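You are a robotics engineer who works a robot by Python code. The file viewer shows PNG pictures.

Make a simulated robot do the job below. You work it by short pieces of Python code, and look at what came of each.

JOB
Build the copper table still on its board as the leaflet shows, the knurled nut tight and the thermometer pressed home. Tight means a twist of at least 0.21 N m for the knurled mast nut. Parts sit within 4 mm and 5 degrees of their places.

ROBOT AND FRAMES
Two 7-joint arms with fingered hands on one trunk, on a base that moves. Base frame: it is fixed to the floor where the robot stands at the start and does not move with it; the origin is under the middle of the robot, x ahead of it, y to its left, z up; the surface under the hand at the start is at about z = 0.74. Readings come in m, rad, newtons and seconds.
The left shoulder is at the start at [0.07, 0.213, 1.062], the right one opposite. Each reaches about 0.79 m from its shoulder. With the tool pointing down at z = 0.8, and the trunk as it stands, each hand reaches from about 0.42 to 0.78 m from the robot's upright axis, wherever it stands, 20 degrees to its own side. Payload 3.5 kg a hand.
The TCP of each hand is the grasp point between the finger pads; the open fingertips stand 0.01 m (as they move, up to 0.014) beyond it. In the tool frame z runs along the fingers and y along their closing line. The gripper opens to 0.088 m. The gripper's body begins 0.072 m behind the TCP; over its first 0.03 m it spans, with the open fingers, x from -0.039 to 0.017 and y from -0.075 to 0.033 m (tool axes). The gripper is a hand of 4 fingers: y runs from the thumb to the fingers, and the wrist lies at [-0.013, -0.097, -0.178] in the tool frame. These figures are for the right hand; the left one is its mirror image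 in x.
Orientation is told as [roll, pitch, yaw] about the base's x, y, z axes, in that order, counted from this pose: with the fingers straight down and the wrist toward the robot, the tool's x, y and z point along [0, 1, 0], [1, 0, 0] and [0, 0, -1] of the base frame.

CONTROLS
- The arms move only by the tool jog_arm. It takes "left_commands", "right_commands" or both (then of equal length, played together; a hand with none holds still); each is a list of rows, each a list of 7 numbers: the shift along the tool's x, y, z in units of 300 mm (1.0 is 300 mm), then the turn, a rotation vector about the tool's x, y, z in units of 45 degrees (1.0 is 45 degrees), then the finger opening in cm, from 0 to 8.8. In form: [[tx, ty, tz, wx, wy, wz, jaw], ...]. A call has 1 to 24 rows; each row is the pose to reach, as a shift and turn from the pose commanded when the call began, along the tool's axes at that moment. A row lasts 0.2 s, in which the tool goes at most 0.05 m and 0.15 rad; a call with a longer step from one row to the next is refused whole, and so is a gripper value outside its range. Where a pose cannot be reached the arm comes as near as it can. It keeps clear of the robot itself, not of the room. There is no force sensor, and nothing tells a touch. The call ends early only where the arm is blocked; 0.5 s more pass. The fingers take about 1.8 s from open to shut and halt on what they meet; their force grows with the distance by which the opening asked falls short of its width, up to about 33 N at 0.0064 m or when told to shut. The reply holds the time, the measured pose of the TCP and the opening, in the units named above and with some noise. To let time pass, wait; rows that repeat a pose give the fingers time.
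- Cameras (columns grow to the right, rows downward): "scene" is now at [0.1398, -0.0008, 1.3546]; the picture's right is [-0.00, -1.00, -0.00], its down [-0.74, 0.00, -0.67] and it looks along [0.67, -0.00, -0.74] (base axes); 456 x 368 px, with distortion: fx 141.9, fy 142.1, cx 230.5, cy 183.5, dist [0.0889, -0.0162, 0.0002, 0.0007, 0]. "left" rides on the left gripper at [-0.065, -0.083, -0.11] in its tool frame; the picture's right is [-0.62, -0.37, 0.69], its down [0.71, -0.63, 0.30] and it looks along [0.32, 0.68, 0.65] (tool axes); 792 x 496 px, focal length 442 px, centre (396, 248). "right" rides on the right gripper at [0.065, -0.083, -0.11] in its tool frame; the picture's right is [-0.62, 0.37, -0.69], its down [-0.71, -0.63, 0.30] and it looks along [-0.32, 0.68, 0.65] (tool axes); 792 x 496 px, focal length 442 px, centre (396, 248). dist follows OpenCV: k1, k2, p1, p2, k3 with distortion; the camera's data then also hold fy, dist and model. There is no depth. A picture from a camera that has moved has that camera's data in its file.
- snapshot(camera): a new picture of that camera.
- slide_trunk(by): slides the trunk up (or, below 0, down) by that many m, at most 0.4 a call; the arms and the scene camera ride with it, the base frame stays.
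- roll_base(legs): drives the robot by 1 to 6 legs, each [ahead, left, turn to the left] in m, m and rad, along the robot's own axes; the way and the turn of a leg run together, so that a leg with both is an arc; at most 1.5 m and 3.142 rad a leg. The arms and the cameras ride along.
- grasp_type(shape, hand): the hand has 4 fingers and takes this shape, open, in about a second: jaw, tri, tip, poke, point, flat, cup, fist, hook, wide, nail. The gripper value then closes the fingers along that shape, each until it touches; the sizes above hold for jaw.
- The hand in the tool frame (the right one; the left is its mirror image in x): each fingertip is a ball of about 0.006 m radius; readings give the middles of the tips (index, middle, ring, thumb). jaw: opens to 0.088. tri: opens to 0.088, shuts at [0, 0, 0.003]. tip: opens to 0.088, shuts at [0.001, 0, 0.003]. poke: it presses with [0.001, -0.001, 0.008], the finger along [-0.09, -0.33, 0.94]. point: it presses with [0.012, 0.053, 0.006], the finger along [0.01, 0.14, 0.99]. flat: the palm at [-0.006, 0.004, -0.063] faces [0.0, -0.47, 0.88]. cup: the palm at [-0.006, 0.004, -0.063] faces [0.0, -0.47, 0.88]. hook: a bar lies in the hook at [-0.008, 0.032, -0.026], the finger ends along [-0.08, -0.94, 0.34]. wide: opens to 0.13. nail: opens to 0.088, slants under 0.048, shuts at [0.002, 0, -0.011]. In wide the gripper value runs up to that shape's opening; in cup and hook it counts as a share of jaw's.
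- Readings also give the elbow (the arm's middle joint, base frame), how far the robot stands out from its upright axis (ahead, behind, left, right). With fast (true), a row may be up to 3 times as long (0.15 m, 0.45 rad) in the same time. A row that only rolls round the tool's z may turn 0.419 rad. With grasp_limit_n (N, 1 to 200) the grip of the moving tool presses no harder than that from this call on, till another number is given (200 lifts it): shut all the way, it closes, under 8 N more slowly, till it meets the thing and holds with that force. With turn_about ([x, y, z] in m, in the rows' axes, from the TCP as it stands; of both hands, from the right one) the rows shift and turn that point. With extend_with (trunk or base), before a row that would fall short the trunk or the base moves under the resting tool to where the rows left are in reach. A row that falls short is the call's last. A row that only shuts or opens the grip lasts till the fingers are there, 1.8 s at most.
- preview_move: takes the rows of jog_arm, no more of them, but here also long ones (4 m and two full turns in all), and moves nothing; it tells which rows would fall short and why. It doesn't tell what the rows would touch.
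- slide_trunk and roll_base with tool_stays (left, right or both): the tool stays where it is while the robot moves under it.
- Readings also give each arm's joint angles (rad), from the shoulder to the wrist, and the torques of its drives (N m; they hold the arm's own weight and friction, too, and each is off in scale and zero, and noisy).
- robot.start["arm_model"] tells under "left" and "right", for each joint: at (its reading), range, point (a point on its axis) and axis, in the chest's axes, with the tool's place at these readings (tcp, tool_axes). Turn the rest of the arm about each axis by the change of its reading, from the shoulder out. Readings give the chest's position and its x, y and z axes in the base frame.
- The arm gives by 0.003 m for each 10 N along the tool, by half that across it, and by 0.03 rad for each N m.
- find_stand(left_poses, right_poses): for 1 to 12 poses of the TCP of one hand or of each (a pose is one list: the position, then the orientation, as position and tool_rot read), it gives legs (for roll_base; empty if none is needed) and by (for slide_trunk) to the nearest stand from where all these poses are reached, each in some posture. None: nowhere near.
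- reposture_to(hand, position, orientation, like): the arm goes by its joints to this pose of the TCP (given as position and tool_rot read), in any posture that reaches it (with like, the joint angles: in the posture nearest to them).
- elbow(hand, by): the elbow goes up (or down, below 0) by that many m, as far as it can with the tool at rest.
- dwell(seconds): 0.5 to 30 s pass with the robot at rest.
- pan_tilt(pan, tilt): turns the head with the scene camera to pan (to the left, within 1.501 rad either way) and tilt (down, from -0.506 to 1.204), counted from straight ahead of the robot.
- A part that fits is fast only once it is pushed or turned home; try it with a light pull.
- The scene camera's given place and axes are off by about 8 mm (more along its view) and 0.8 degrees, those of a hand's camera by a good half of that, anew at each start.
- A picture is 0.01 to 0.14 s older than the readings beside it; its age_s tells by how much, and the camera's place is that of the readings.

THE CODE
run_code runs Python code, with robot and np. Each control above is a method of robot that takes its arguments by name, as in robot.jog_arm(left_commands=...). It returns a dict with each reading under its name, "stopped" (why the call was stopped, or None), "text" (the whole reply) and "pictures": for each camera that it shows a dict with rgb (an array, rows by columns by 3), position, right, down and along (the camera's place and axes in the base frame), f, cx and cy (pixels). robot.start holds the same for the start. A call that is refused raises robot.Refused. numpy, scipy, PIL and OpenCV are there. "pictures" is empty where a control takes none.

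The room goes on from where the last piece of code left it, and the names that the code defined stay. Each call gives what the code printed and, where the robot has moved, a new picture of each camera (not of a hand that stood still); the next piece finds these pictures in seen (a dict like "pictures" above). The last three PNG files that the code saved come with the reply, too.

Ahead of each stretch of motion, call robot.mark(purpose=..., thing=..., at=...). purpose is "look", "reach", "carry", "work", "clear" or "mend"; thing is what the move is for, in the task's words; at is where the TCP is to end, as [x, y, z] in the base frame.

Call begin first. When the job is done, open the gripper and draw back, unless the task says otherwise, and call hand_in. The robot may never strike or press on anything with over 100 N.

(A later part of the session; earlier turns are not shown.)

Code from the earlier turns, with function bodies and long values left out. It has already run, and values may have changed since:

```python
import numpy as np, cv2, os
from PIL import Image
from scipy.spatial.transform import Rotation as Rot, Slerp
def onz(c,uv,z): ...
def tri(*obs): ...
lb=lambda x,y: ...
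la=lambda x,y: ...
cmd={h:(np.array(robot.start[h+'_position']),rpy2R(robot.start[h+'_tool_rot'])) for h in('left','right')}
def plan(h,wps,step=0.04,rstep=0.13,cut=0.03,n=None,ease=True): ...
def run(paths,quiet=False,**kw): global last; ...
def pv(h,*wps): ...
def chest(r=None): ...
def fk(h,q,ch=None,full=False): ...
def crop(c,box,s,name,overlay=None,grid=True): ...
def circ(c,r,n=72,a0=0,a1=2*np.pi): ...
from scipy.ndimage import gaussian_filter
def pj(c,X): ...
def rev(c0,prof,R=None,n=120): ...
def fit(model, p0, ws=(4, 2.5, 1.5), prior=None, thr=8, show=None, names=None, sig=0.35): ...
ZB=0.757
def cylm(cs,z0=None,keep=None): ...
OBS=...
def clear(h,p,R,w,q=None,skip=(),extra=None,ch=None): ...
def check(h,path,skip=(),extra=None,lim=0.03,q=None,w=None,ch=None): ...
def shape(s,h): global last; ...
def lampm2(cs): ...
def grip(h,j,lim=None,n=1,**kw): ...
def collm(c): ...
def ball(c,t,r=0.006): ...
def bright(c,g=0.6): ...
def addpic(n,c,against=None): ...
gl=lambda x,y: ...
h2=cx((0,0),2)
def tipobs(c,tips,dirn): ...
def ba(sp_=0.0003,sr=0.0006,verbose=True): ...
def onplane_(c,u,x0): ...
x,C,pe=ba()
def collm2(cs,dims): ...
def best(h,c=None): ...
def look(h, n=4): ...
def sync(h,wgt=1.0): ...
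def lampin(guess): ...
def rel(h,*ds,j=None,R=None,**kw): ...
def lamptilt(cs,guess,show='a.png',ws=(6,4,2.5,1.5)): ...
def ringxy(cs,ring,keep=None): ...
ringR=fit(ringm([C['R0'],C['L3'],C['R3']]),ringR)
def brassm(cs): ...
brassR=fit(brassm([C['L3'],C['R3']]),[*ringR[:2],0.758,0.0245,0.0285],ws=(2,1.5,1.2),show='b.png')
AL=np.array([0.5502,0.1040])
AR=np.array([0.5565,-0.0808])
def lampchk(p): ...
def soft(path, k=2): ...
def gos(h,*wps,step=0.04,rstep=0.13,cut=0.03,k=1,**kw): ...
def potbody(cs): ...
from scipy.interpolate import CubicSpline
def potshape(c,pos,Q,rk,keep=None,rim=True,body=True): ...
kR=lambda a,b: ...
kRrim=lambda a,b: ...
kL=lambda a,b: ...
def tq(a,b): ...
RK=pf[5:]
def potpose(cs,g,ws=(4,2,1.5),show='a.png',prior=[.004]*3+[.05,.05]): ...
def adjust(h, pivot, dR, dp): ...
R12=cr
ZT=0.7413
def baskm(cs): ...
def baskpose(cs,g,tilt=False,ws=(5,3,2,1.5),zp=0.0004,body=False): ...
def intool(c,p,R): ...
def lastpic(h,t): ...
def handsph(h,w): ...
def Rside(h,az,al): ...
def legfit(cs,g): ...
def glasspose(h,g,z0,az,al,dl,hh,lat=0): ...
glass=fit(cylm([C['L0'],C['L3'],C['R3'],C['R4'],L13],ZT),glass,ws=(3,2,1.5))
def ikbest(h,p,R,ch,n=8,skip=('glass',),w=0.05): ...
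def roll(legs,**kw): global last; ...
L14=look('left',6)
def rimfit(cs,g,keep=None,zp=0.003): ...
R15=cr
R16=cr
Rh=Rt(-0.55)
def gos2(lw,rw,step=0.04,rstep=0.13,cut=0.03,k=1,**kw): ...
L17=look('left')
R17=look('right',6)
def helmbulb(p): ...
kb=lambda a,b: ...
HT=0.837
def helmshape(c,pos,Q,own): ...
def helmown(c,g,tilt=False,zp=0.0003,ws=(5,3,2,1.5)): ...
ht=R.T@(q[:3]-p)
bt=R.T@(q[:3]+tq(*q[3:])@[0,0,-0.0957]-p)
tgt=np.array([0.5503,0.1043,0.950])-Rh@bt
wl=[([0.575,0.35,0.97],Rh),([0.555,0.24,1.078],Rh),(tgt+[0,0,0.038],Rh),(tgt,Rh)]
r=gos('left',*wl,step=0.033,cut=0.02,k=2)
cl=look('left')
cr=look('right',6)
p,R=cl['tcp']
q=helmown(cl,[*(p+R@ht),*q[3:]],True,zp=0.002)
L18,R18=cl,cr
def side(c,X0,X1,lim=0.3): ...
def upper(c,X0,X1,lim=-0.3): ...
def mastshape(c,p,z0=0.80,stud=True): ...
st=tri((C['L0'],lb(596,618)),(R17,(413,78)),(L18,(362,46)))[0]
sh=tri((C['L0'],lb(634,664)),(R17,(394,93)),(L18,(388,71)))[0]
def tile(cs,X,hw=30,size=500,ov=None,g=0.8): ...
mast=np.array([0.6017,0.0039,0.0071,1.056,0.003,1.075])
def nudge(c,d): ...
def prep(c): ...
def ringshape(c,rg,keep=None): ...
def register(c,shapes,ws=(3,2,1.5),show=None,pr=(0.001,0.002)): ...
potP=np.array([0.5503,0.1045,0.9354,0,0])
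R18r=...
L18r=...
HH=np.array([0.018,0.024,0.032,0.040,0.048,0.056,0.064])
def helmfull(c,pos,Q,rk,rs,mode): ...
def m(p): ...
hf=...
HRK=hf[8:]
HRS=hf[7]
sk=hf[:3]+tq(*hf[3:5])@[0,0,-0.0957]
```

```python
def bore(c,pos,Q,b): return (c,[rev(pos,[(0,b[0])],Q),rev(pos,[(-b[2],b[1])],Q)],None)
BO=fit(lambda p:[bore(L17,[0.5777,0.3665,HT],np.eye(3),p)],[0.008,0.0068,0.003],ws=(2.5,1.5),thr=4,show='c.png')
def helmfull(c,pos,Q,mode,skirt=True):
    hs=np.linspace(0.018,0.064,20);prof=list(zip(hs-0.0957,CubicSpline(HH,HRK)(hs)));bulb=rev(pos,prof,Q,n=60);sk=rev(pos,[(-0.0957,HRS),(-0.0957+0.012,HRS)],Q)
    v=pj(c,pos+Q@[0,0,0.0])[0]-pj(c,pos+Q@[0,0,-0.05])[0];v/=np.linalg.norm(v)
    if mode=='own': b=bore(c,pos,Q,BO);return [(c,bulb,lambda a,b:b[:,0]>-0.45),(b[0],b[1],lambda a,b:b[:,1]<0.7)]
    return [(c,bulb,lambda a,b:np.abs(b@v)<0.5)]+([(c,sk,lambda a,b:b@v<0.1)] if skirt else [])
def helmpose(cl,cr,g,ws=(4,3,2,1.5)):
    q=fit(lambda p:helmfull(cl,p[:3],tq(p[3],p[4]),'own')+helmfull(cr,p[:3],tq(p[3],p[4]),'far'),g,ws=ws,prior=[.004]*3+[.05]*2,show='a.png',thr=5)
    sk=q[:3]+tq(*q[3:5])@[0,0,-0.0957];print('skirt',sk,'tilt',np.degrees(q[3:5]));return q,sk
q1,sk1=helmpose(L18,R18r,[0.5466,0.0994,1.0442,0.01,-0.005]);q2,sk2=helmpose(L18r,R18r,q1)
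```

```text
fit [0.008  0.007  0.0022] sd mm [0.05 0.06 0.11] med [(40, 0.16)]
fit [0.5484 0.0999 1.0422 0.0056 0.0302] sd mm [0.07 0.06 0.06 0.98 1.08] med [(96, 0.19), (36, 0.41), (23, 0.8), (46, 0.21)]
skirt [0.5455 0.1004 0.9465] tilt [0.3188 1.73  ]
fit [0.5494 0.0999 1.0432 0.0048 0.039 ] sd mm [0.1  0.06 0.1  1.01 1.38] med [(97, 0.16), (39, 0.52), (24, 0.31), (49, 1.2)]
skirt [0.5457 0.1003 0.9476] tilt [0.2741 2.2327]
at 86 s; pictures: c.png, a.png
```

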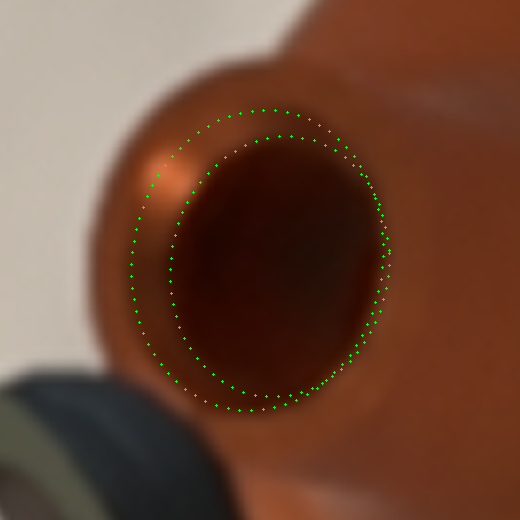

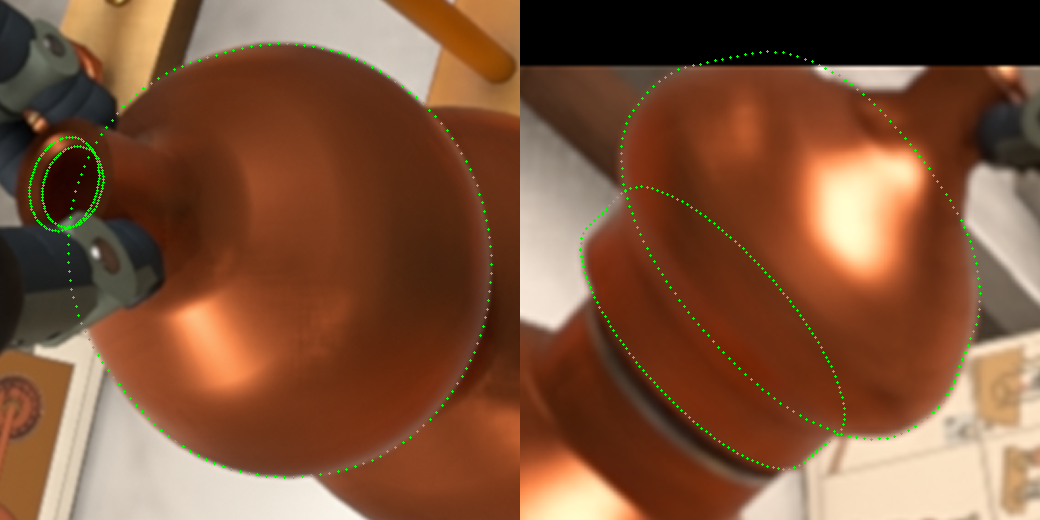

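```python
NK=np.array([0.5503,0.1043])
sk=(sk1+sk2)/2;tl_=(q1[3:]+q2[3:])/2
p1,Q1=adjust('left',sk,tq(*(-0.85*tl_)),np.r_[NK-sk[:2],0])
p0,Q0=cmd['left'];sl=Slerp([0,1],Rot.from_matrix([Q0,Q1]))
r=run({'left':[(p0+(p1-p0)*t+[0,0,-z],sl(t).as_matrix(),0) for t,z in((0.6,0.002),(0.95,0.0045),(1,0.006))]})
def regR(c): return register(c,lambda c:ringshape(c,ringR)+mastshape(c,mast,0.86)+[(c,circ(brassR[:3],brassR[4]),None)]+potshape(c,potP[:3],np.eye(3),RK,lambda a,b:b@[0.7,-0.7]<0.3,rim=False))
cl=look('left');cr=regR(look('right',6))
q,sk=helmpose(cl,cr,[*NK,sk[2]+0.0897,0,0]);print('off mm',(NK-sk[:2])*1e3)
crop(bright(cr,0.8),(180,0,340,140),6,'b.png');
```

```text
t 86.7 stopped None
left [0.5531, 0.107, 1.0358] [0.01, -0.029, -0.548] w 0.0105 err mm [0.5 1.3 1.2] q [2.601, 0.738, 1.154, 2.164, 0.967, -0.239, -0.564] tq [8.9, -2.6, 5.27, -4.57, -0.6, 0.47, 0.05]
fit [ 0.0011 -0.0001 -0.0006 -0.0003 -0.0016  0.0008] sd mm [0.14 0.13 0.11 0.35 0.34 0.17] med [(143, 0.23), (116, 0.24), (138, 0.13), (16, 0.81), (70, 0.48), (83, 0.48)]
fit [ 0.5493  0.1045  1.0363  0.0372 -0.0256] sd mm [0.11 0.1  0.08 1.57 1.66] med [(97, 0.25), (19, 0.5), (27, 0.53), (49, 0.83)]
skirt [0.5518 0.1081 0.9407] tilt [ 2.1341 -1.4686]
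off mm [-1.4789 -3.7951]
at 87 s; pictures: scene, left, a.png, b.png
```

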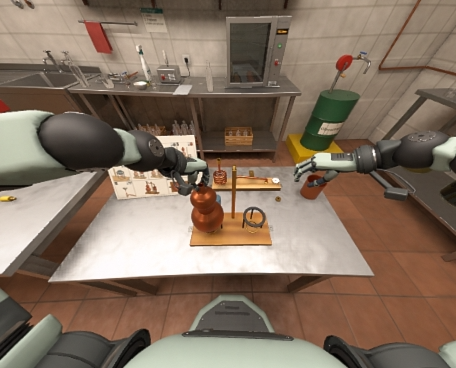

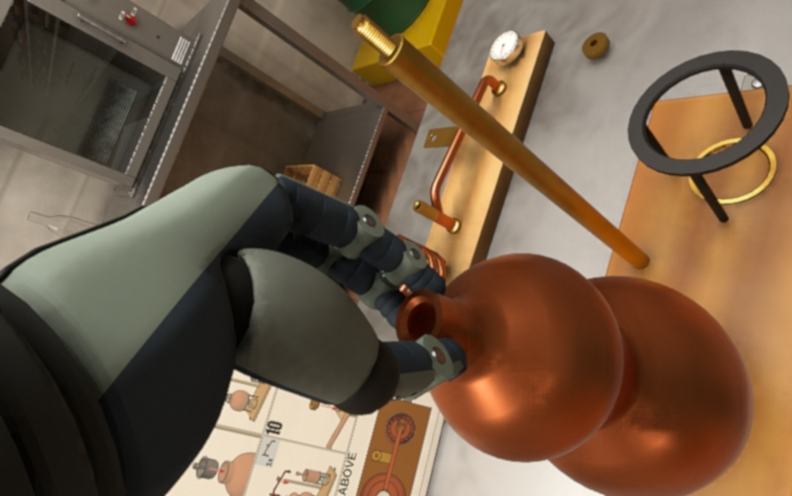

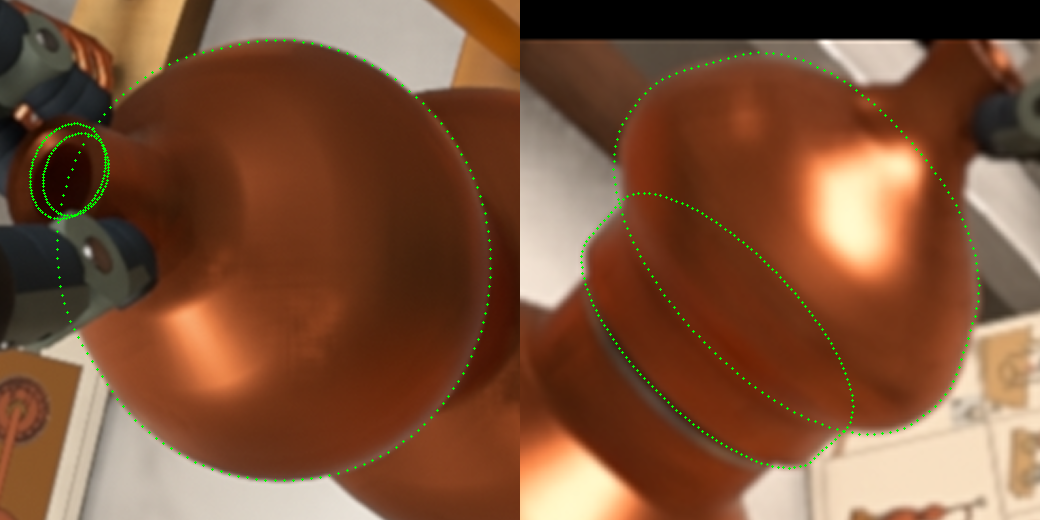

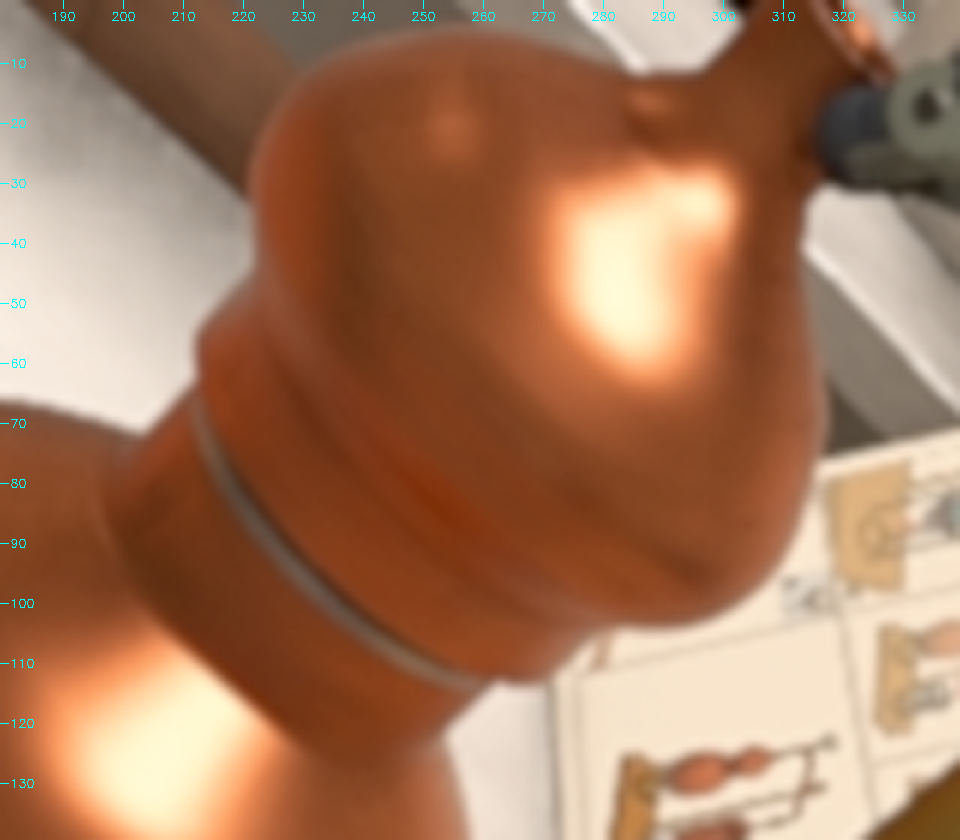

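```python
def carry(q,tcp0,tcp1):
    (p0,R0_),(p1,R1_)=tcp0,tcp1;D=R1_@R0_.T;ax=D@tq(*q[3:5])@[0,0,1];return np.r_[p1+D@(q[:3]-p0),-ax[1],ax[0]]
g=carry(q1,L18['tcp'],cl['tcp']);print(g,g[:3]+tq(*g[3:])@[0,0,-0.0957])
q,sk=helmpose(cl,cr,g,ws=(2,1.5));print('off mm',(NK-sk[:2])*1e3);L19=cl;q19=q
```

```text
[ 0.5507  0.1069  1.0366 -0.0022  0.0021] [0.5505 0.1067 0.941 ]
fit [ 0.5508  0.1068  1.0366 -0.0001  0.0016] sd mm [0.08 0.05 0.06 0.91 1.1 ] med [(97, 0.19), (37, 0.36), (27, 0.67), (48, 0.36)]
skirt [0.5506 0.1068 0.9409] tilt [-0.0085  0.0914]
off mm [-0.3156 -2.523 ]
at 87 s; pictures: a.png
```

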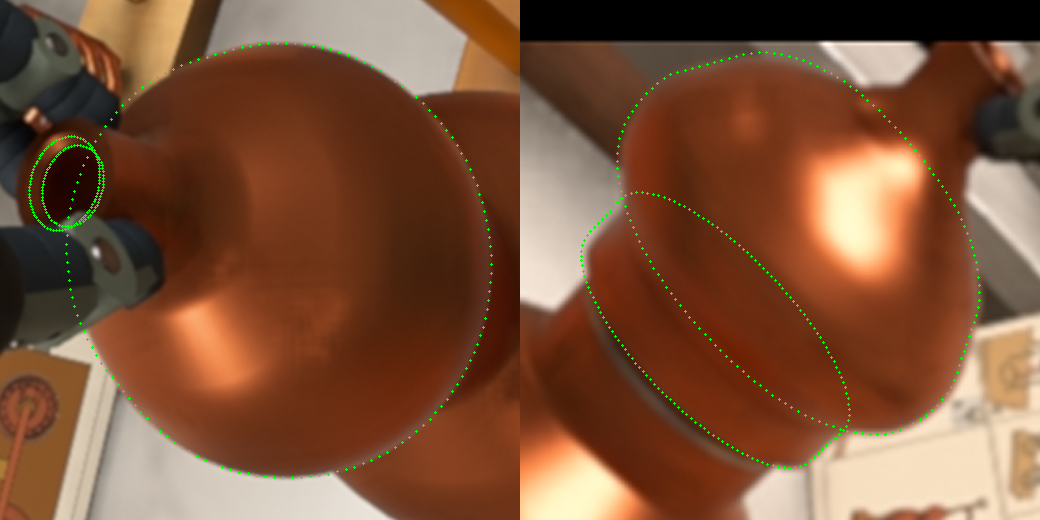

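```python
d=np.r_[(NK-sk[:2])*0.9,0]
r=rel('left',d+[0,0,-0.001],d+[0,0,-0.0025],d+[0,0,-0.004])
def hstep():
    global cl,cr,q,sk
    t0=cl['tcp'];cl=look('left');cr=regR(look('right',6));q,sk=helmpose(cl,cr,carry(q,t0,cl['tcp']),ws=(2.5,1.5));print('off mm',(NK-sk[:2])*1e3,'tcp',cl['tcp'][0])
hstep()
if np.linalg.norm(NK-sk[:2])<0.0016:
    d=np.r_[(NK-sk[:2])*0.7,0]
    r=rel('left',d+[0,0,-0.003],d+[0,0,-0.007],d+[0,0,-0.0105],d+[0,0,-0.012]);hstep()
crop(bright(cr,0.8),(180,0,340,140),6,'b.png');
```

```text
t 87.6 stopped None
left [0.5525, 0.1049, 1.0301] [0.008, -0.029, -0.548] w 0.01 err mm [ 0.2  1.5 -0.5] q [2.594, 0.733, 1.15, 2.173, 0.96, -0.225, -0.557] tq [8.59, -2.72, 5.52, -4.44, -0.68, 0.55, 0.07]
fit [ 0.0011 -0.0001 -0.0007 -0.0003 -0.0018  0.0007] sd mm [0.14 0.13 0.11 0.35 0.33 0.17] med [(142, 0.22), (117, 0.22), (138, 0.14), (16, 0.86), (69, 0.45), (83, 0.47)]
fit [ 0.5502  0.1046  1.032  -0.0158  0.0124] sd mm [0.07 0.05 0.06 0.92 1.08] med [(97, 0.18), (37, 0.41), (26, 1.03), (39, 0.21)]
skirt [0.549  0.1031 0.9363] tilt [-0.9032  0.7118]
off mm [1.304  1.1926] tcp [0.5518 0.1044 1.03  ]
at 88 s; pictures: scene, left, a.png, b.png
```

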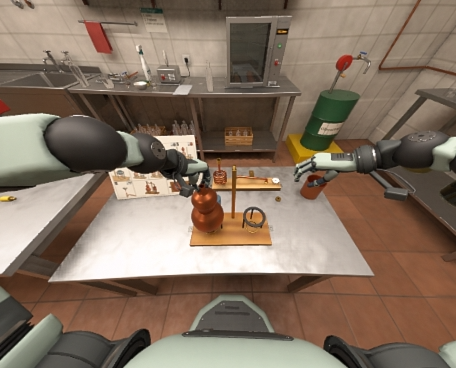

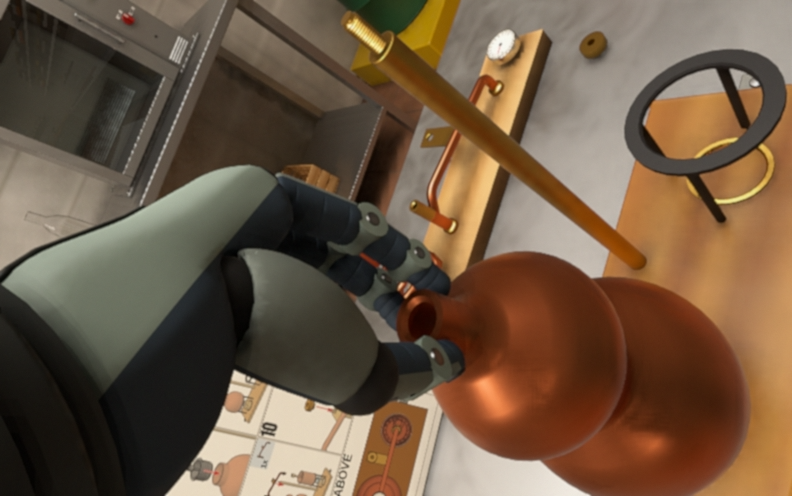

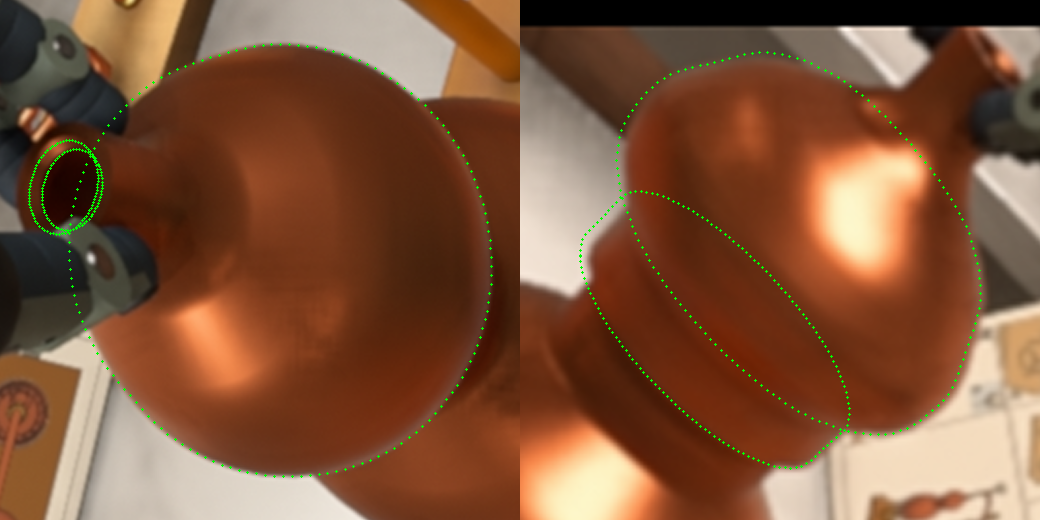

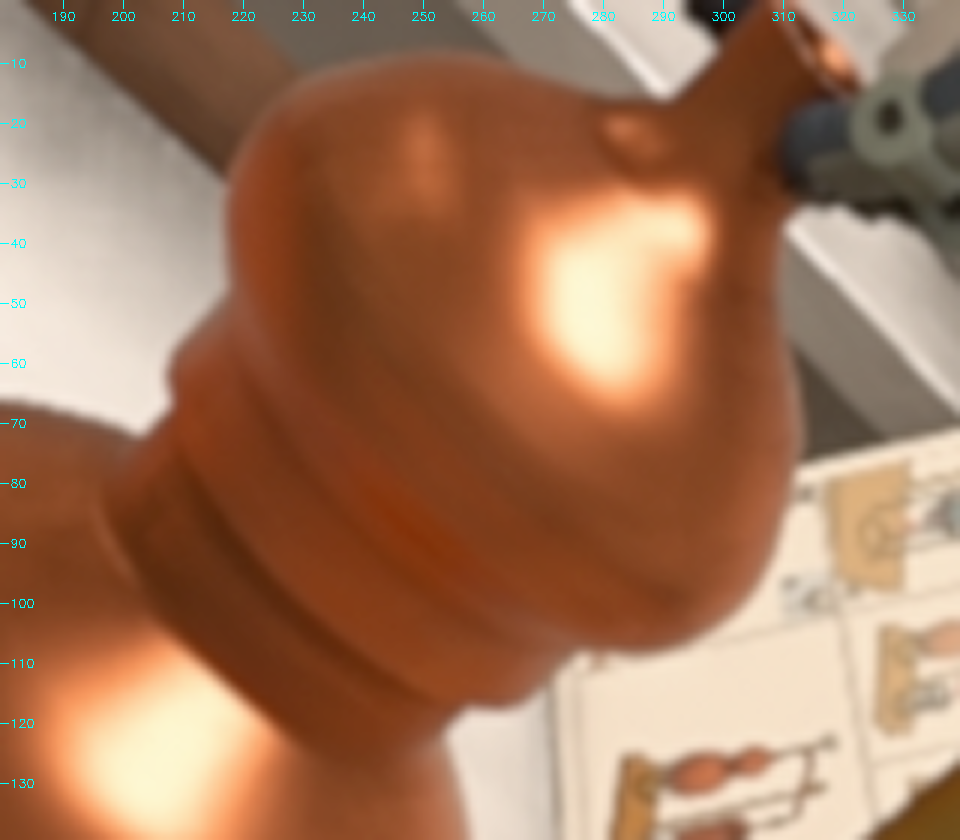

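```python
d=np.array([0.0004,0.0007,0])
r=rel('left',d+[0,0,-0.003],d+[0,0,-0.007],d+[0,0,-0.0098],d+[0,0,-0.011]);hstep();print(r['left_fingertips'])
crop(bright(cr,0.8),(180,0,340,140),6,'b.png');
```

```text
t 88.6 stopped None
left [0.5524, 0.1049, 1.0215] [0.012, -0.028, -0.55] w 0.0099 err mm [-0.3  0.8  1.9] q [2.578, 0.74, 1.14, 2.194, 0.949, -0.195, -0.555] tq [8.73, -2.63, 5.44, -4.73, -0.64, 0.55, 0.06]
fit [ 0.0012 -0.0001 -0.0006 -0.0002 -0.0018  0.0006] sd mm [0.14 0.13 0.11 0.35 0.34 0.17] med [(143, 0.21), (118, 0.19), (138, 0.12), (16, 0.94), (70, 0.46), (82, 0.5)]
fit [ 0.5495  0.1042  1.0224 -0.0133  0.0046] sd mm [0.07 0.05 0.06 0.92 1.09] med [(97, 0.2), (39, 0.45), (28, 0.98), (41, 0.17)]
skirt [0.5491 0.1029 0.9267] tilt [-0.7605  0.2647]
off mm [1.2489 1.3986] tcp [0.5518 0.1047 1.0204]
[[-0.011, 0.0077, 0.0029], [0.0076, 0.0074, 0.0035], [0.0216, -0.0041, -0.0545], [-0.0012, -0.0166, 0.0035]]
at 89 s; pictures: scene, left, a.png, b.png
```

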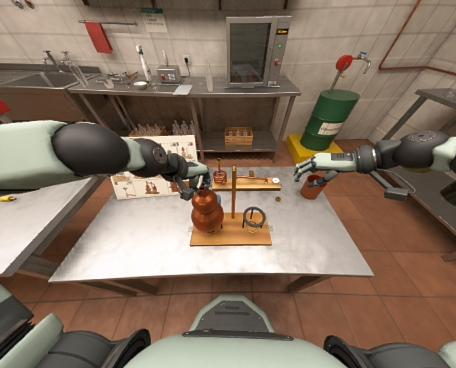

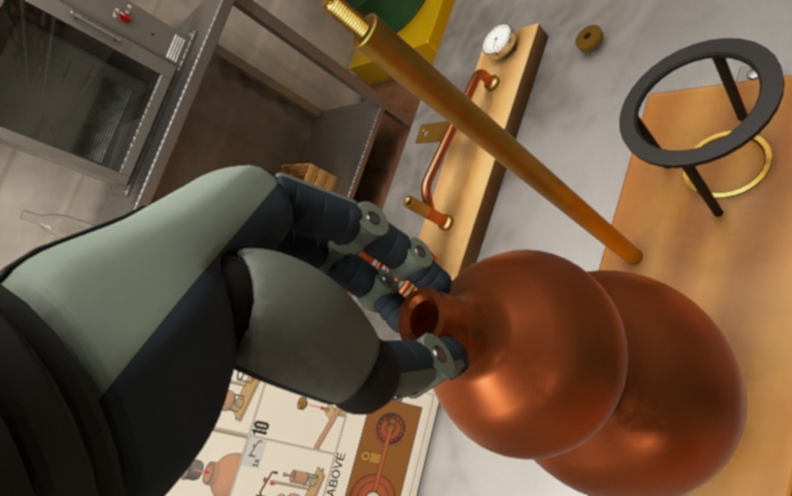

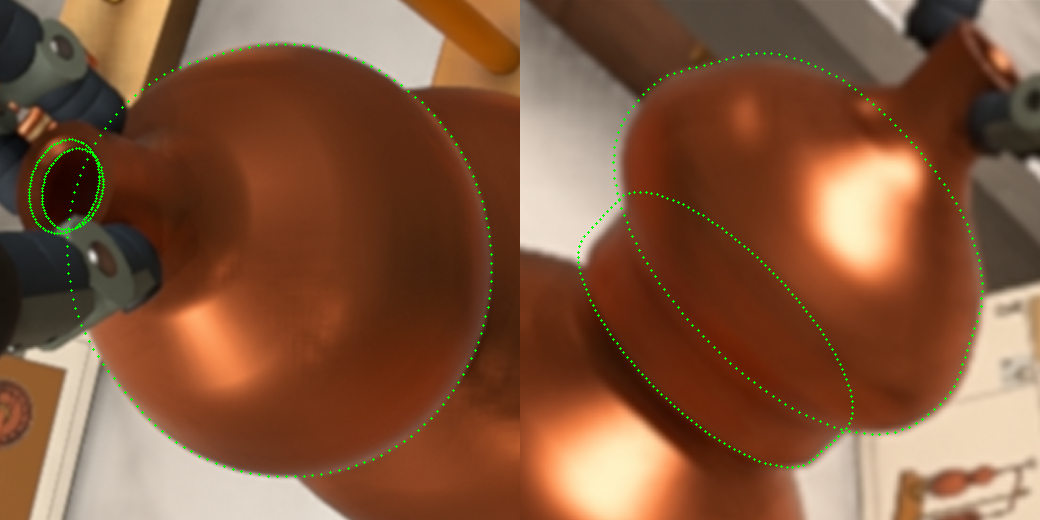

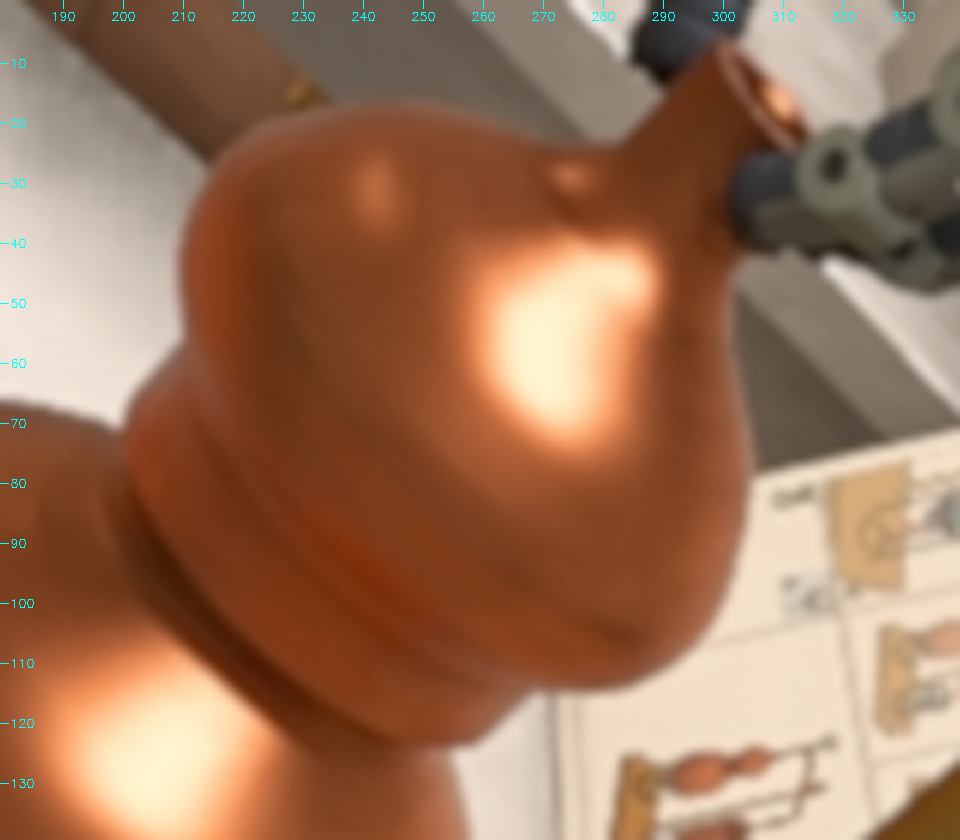

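```python
r=rel('left',[0,0,-0.0022],[0,0,-0.004]);hstep();print(r['left_fingertips'])
crop(bright(cr,0.8),(180,0,340,140),6,'b.png');
```

```text
t 89.3 stopped None
left [0.5525, 0.1051, 1.0176] [0.009, -0.029, -0.548] w 0.0096 err mm [-0.2  1.   2. ] q [2.571, 0.74, 1.136, 2.197, 0.944, -0.183, -0.553] tq [8.39, -3.07, 4.25, -3.86, -0.39, 0.08, -0.07]
fit [ 0.0012 -0.0001 -0.0006 -0.0002 -0.0019  0.001 ] sd mm [0.14 0.13 0.11 0.35 0.34 0.17] med [(143, 0.24), (118, 0.23), (138, 0.12), (16, 0.77), (70, 0.43), (82, 0.51)]
fit [ 0.5494  0.1038  1.0195 -0.0039  0.0094] sd mm [0.07 0.05 0.07 0.89 1.07] med [(96, 0.23), (37, 0.28), (15, 1.5), (42, 0.56)]
skirt [0.5485 0.1034 0.9238] tilt [-0.2223  0.5359]
off mm [1.8061 0.9103] tcp [0.5519 0.1046 1.0166]
[[-0.0106, 0.0095, 0.0027], [0.0076, 0.0074, 0.0035], [0.0216, -0.0041, -0.0545], [-0.0012, -0.0154, 0.0023]]
at 89 s; pictures: scene, left, a.png, b.png
```

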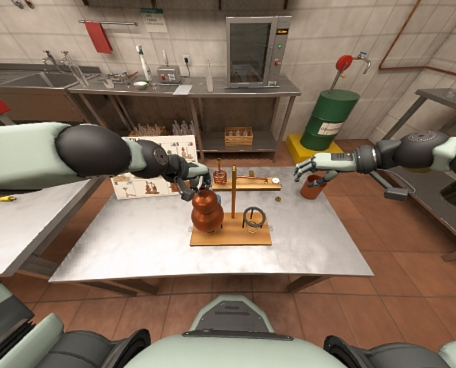

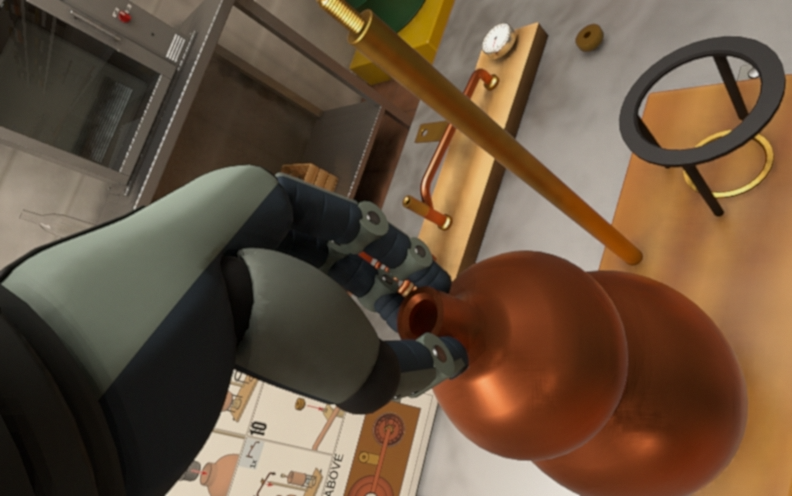

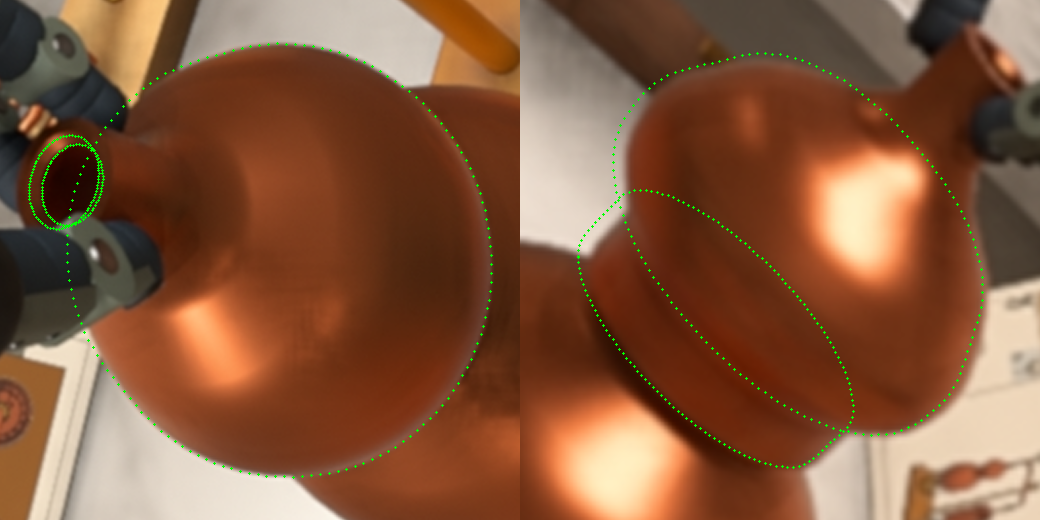

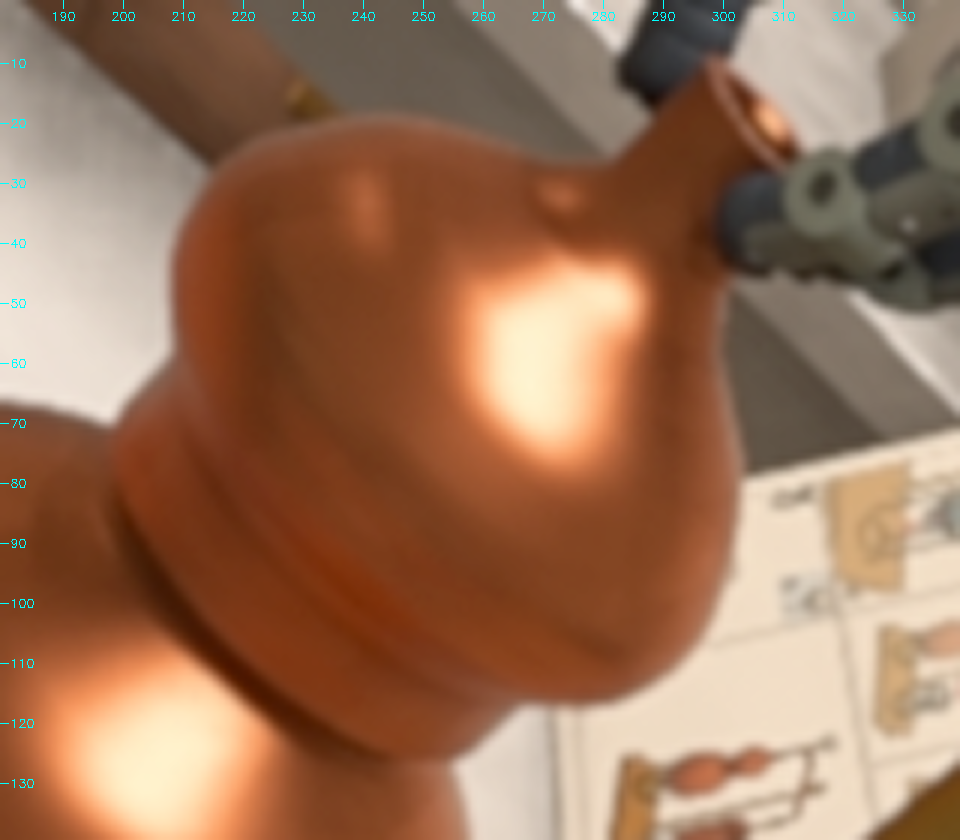

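```python
robot.mark(purpose='clear',thing='helmet',at=[0.552,0.105,1.05])
p0,Q0=cmd['left'];r=run({'left':[(p0+[0,0,0.001],Q0,3.4)]*3});print(r['left_fingertips'])
if r['left_gripper_width']>0.028: r=rel('left',[-0.001,0,0.007],[-0.001,0,0.021],[-0.001,0,0.035])
cl=look('left');cr=regR(look('right',6));L20=cl
helmP,sk=helmpose(cl,cr,[0.5503,0.1043,1.0193,0,0],ws=(4,2.5,1.5))
OBS['helm']=(*AL,0,0.044,0.924,0.985);OBS['helmtop']=(*AL,0,0.015,0.985,1.02);del OBS['knob']
glass=fit(cylm([C['L0'],C['L3'],C['R3'],L14,cr],ZT),glass,ws=(3,2,1.5),show='b.png')
for az in(-1.75,-1.9,-2.05,-2.2):
    p,R,ts=glasspose('left',glass,ZT,az,0.5,0.0065,0.033);o=ikbest('left',p,R,chest(),4)
    c_=clear('left',p,R,0.06,o[0][1] if o else None,('glass',))
    print(az,[(k,round(v[0]*1e3),v[1]) for k,v in c_.items() if v[0]<0.05],o[0][1].round(2) if o else None,'turn',Rot.from_matrix(R@cmd['left'][1].T).magnitude())
```

```text
t 90.3 stopped None
left [0.5523, 0.1044, 1.0178] [0.01, -0.029, -0.549] w 0.0247 err mm [-0.4  0.3  1.2] q [2.571, 0.74, 1.134, 2.199, 0.944, -0.183, -0.555] tq [7.74, -2.66, 4.88, -4.09, -0.38, 0.32, 0.08]
[[-0.0122, 0.0158, 0.0027], [0.0077, 0.0179, 0.0036], [0.0211, -0.0052, -0.054], [-0.0008, -0.0229, 0.002]]
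fit [ 0.0012 -0.0001 -0.0006 -0.0003 -0.0018  0.0007] sd mm [0.14 0.13 0.11 0.35 0.33 0.17] med [(143, 0.23), (119, 0.2), (138, 0.12), (16, 0.88), (70, 0.37), (82, 0.52)]
fit [ 0.55    0.1034  1.0201 -0.0036  0.0122] sd mm [0.07 0.05 0.06 0.92 1.05] med [(96, 0.19), (38, 0.34), (24, 1.2), (43, 0.47)]
skirt [0.5488 0.103  0.9244] tilt [-0.2059  0.6964]
fit [0.6831 0.0883 0.0216 0.7967] sd mm [0.04 0.05 0.03 0.1 ] med [(63, 0.47), (80, 0.49), (72, 0.38), (76, 0.37), (69, 0.41)]
-1.75 [('ringL', 46, 'cam'), ('pot', 5, 'cam'), ('potneck', 39, 'cam'), ('helm', 33, 'cam'), ('coil', 44, 'middle'), ('table', 19, 'ring'), ('legL1', 39, 'thumb'), ('board', 26, 'thumb'), ('rack', 29, 'middle')] [ 1.25  0.83  1.38  1.44  0.03 -0.35 -0.66] turn 1.1336580501751012
-1.9 [('pot', 22, 'cam'), ('helm', 48, 'cam'), ('coil', 38, 'middle'), ('table', 19, 'ring'), ('legL1', 42, 'thumb'), ('board', 28, 'thumb'), ('rack', 26, 'middle')] [ 1.27  0.76  1.38  1.27  0.1  -0.57 -0.72] turn 1.099865186361573
-2.05 [('pot', 38, 'cam'), ('coil', 32, 'middle'), ('table', 19, 'ring'), ('legL1', 45, 'thumb'), ('board', 31, 'thumb'), ('rack', 24, 'middle')] [ 1.3   0.65  1.35  1.07  0.15 -0.8  -0.78] turn 1.0838468039871634
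-2.2 [('coil', 27, 'middle'), ('table', 19, 'ring'), ('legL1', 49, 'thumb'), ('board', 34, 'thumb'), ('rack', 22, 'palm')] [ 1.3   0.39  0.84  0.58 -0.81 -1.06 -0.02] turn 1.0863968319352784
at 90 s; pictures: scene, left, a.png, b.png
```

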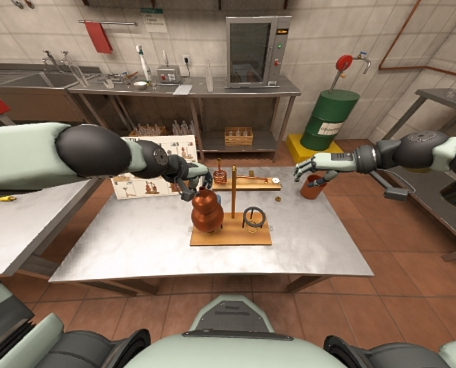

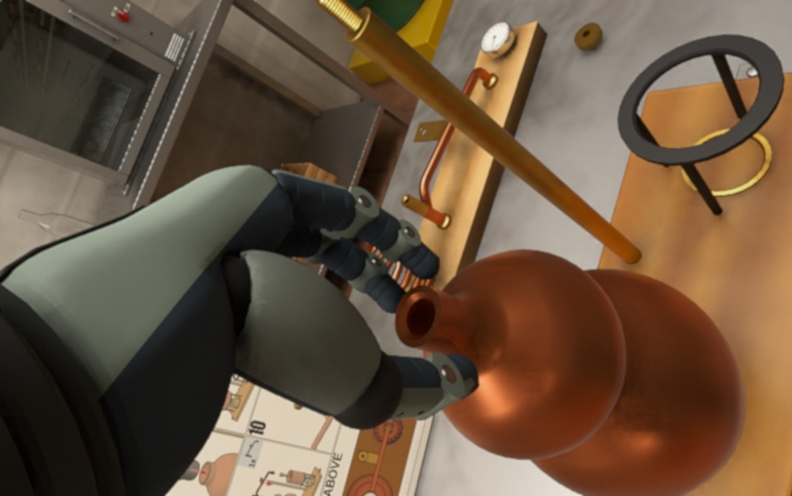

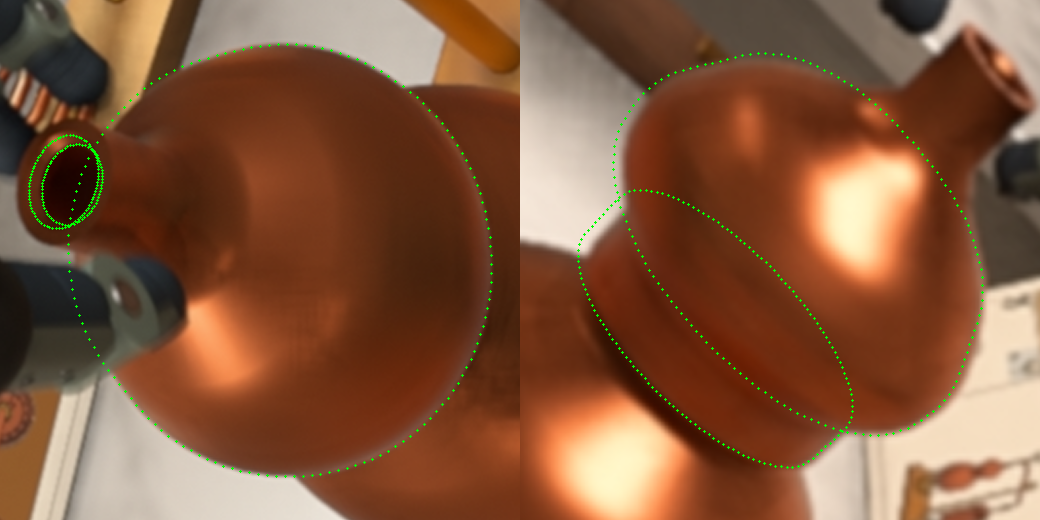

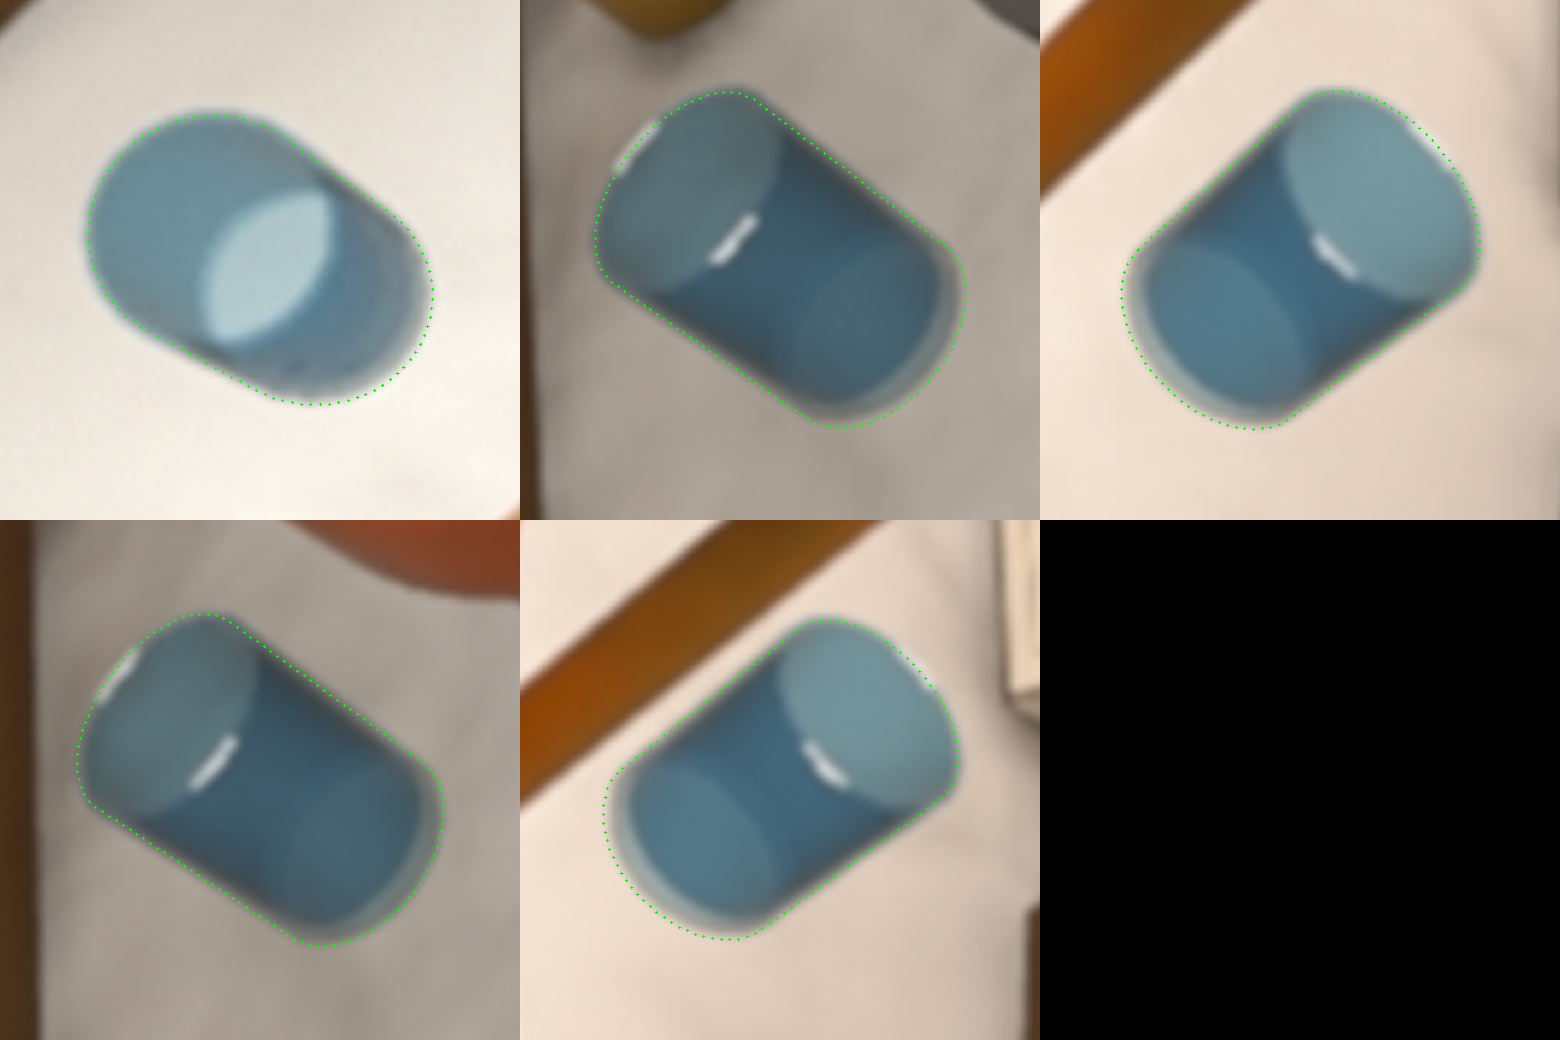

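```python
BR=tri((C['R4'],h2(808,214)),(C['R6'],h2(803,193)),(L17,(448,97)))[0];BL=onz(C['L1'],(590,456),BR[2]);TR=tri((C['R3'],(549,104)),(C['L0'],la(533,47)))[0];print(BR,BL,TR)
u_=(BL-BR)/np.linalg.norm(BL-BR);v_=TR-BR;v_-=u_*(u_@v_);Hh=np.linalg.norm(v_);v_/=Hh
LEAF=((BR+BL)/2+v_*Hh/2,np.array([np.linalg.norm(BL-BR)/2,Hh/2,0.003]),np.array([u_,v_,np.cross(u_,v_)]).T)
_clear=clear
def clear(h,p,R,w,q=None,skip=(),extra=None,ch=None):
    out=_clear(h,p,R,w,q,skip,extra,ch)
    A,nm=handsph(h,w);X=A[:,:3]@R.T+p;r=A[:,3];nm=list(nm)
    if q is not None:
        pts=fk(h,q,ch,True)[2];X=np.vstack([X,np.linspace(pts[5],pts[4],3),np.linspace(pts[4],pts[3],6)]);r=np.r_[r,[0.047]*9];nm+=['arm']*9
    Y=np.abs((X-LEAF[0])@LEAF[2])-LEAF[1];d=np.linalg.norm(np.maximum(Y,0),axis=1)+np.minimum(Y.max(1),0)-r;i=d.argmin();out['leaflet']=(d[i],nm[i]);return out
AZ=-2.03;ALP=0.5
pG,RG,ts=glasspose('left',glass,ZT,AZ,ALP,0.0065,0.034);print(pG,ts)
sl=Slerp([0,1],Rot.from_matrix([cmd['left'][1],RG]));Rm=lambda t:sl(t).as_matrix()
p0=cmd['left'][0];zG=RG[:,2]
wl=[(p0+[-0.001,0,0.045],None,3.6),([0.585,0.22,1.05],Rm(0.25),5),([0.695,0.215,0.90],Rm(0.9),6.2),(pG-0.085*zG,RG,6.2),(pG-0.045*zG,RG,6.2)]
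q_=check('left',plan('left',wl,cut=0.025)+[(pG,RG,6.2)],lim=0.04);pv('left',*wl,(pG,RG))
# the place pose, for some stands
pP,RP,_=glasspose('left',AR,ZB,0.05,ALP,0.0065,0.034)
for bx,by,bz in((0.05,-0.2,0),(0.05,-0.27,0),(0.10,-0.27,0),(0.10,-0.33,0),(0.0,-0.27,0),(0.08,-0.3,0.08)):
    ch=(np.array([bx+0.002,by,1.062+bz]),np.eye(3))
    o=ikbest('left',pP,RP,ch,5);o2=ikbest('left',pP-[0.075,0,-0.008],RP,ch,5)
    print(bx,by,bz,[(round(a,2),q.round(2).tolist(),el.round(2).tolist()) for a,q,c,el in o[:1]+o2[:1]])
```

```text
[0.7573 0.1812 0.7441] [0.7031 0.5921 0.7441] [0.9073 0.2024 1.0037]
[0.6871 0.0965 0.7767] [0.027  0.0253 0.0264]
rows 15 ik err 0.0 limit margin 0.34 q end [ 1.3   0.67  1.34  1.11  0.13 -0.77 -0.76] [('helmtop', 8, 'thumb', 0), ('glass', 9, 'thumb', 14), ('leaflet', 14, 'palm', 12), ('table', 20, 'ring', 14), ('rack', 24, 'middle', 14), ('board', 30, 'thumb', 14), ('coil', 32, 'middle', 14), ('pot', 36, 'cam', 14)]
every row is in reach
left fingertips at the last pose, as now bent (base frame): [[0.702, 0.082, 0.785], [0.706, 0.09, 0.768], [0.708, 0.15, 0.783], [0.665, 0.106, 0.776]]
0.05 -0.2 0 []
0.05 -0.27 0 []
0.1 -0.27 0 []
0.1 -0.33 0 []
0.0 -0.27 0 [(np.float64(0.05), [1.09, 0.6, 1.47, 1.86, -0.1, 1.96, 0.01], [0.3, 0.08, 0.94])]
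0.08 -0.3 0.08 [(np.float64(0.03), [1.06, 0.65, 1.14, 1.95, -0.07, 1.98, 0.38], [0.36, 0.07, 1.01])]
at 90 s; pictures: scene
```

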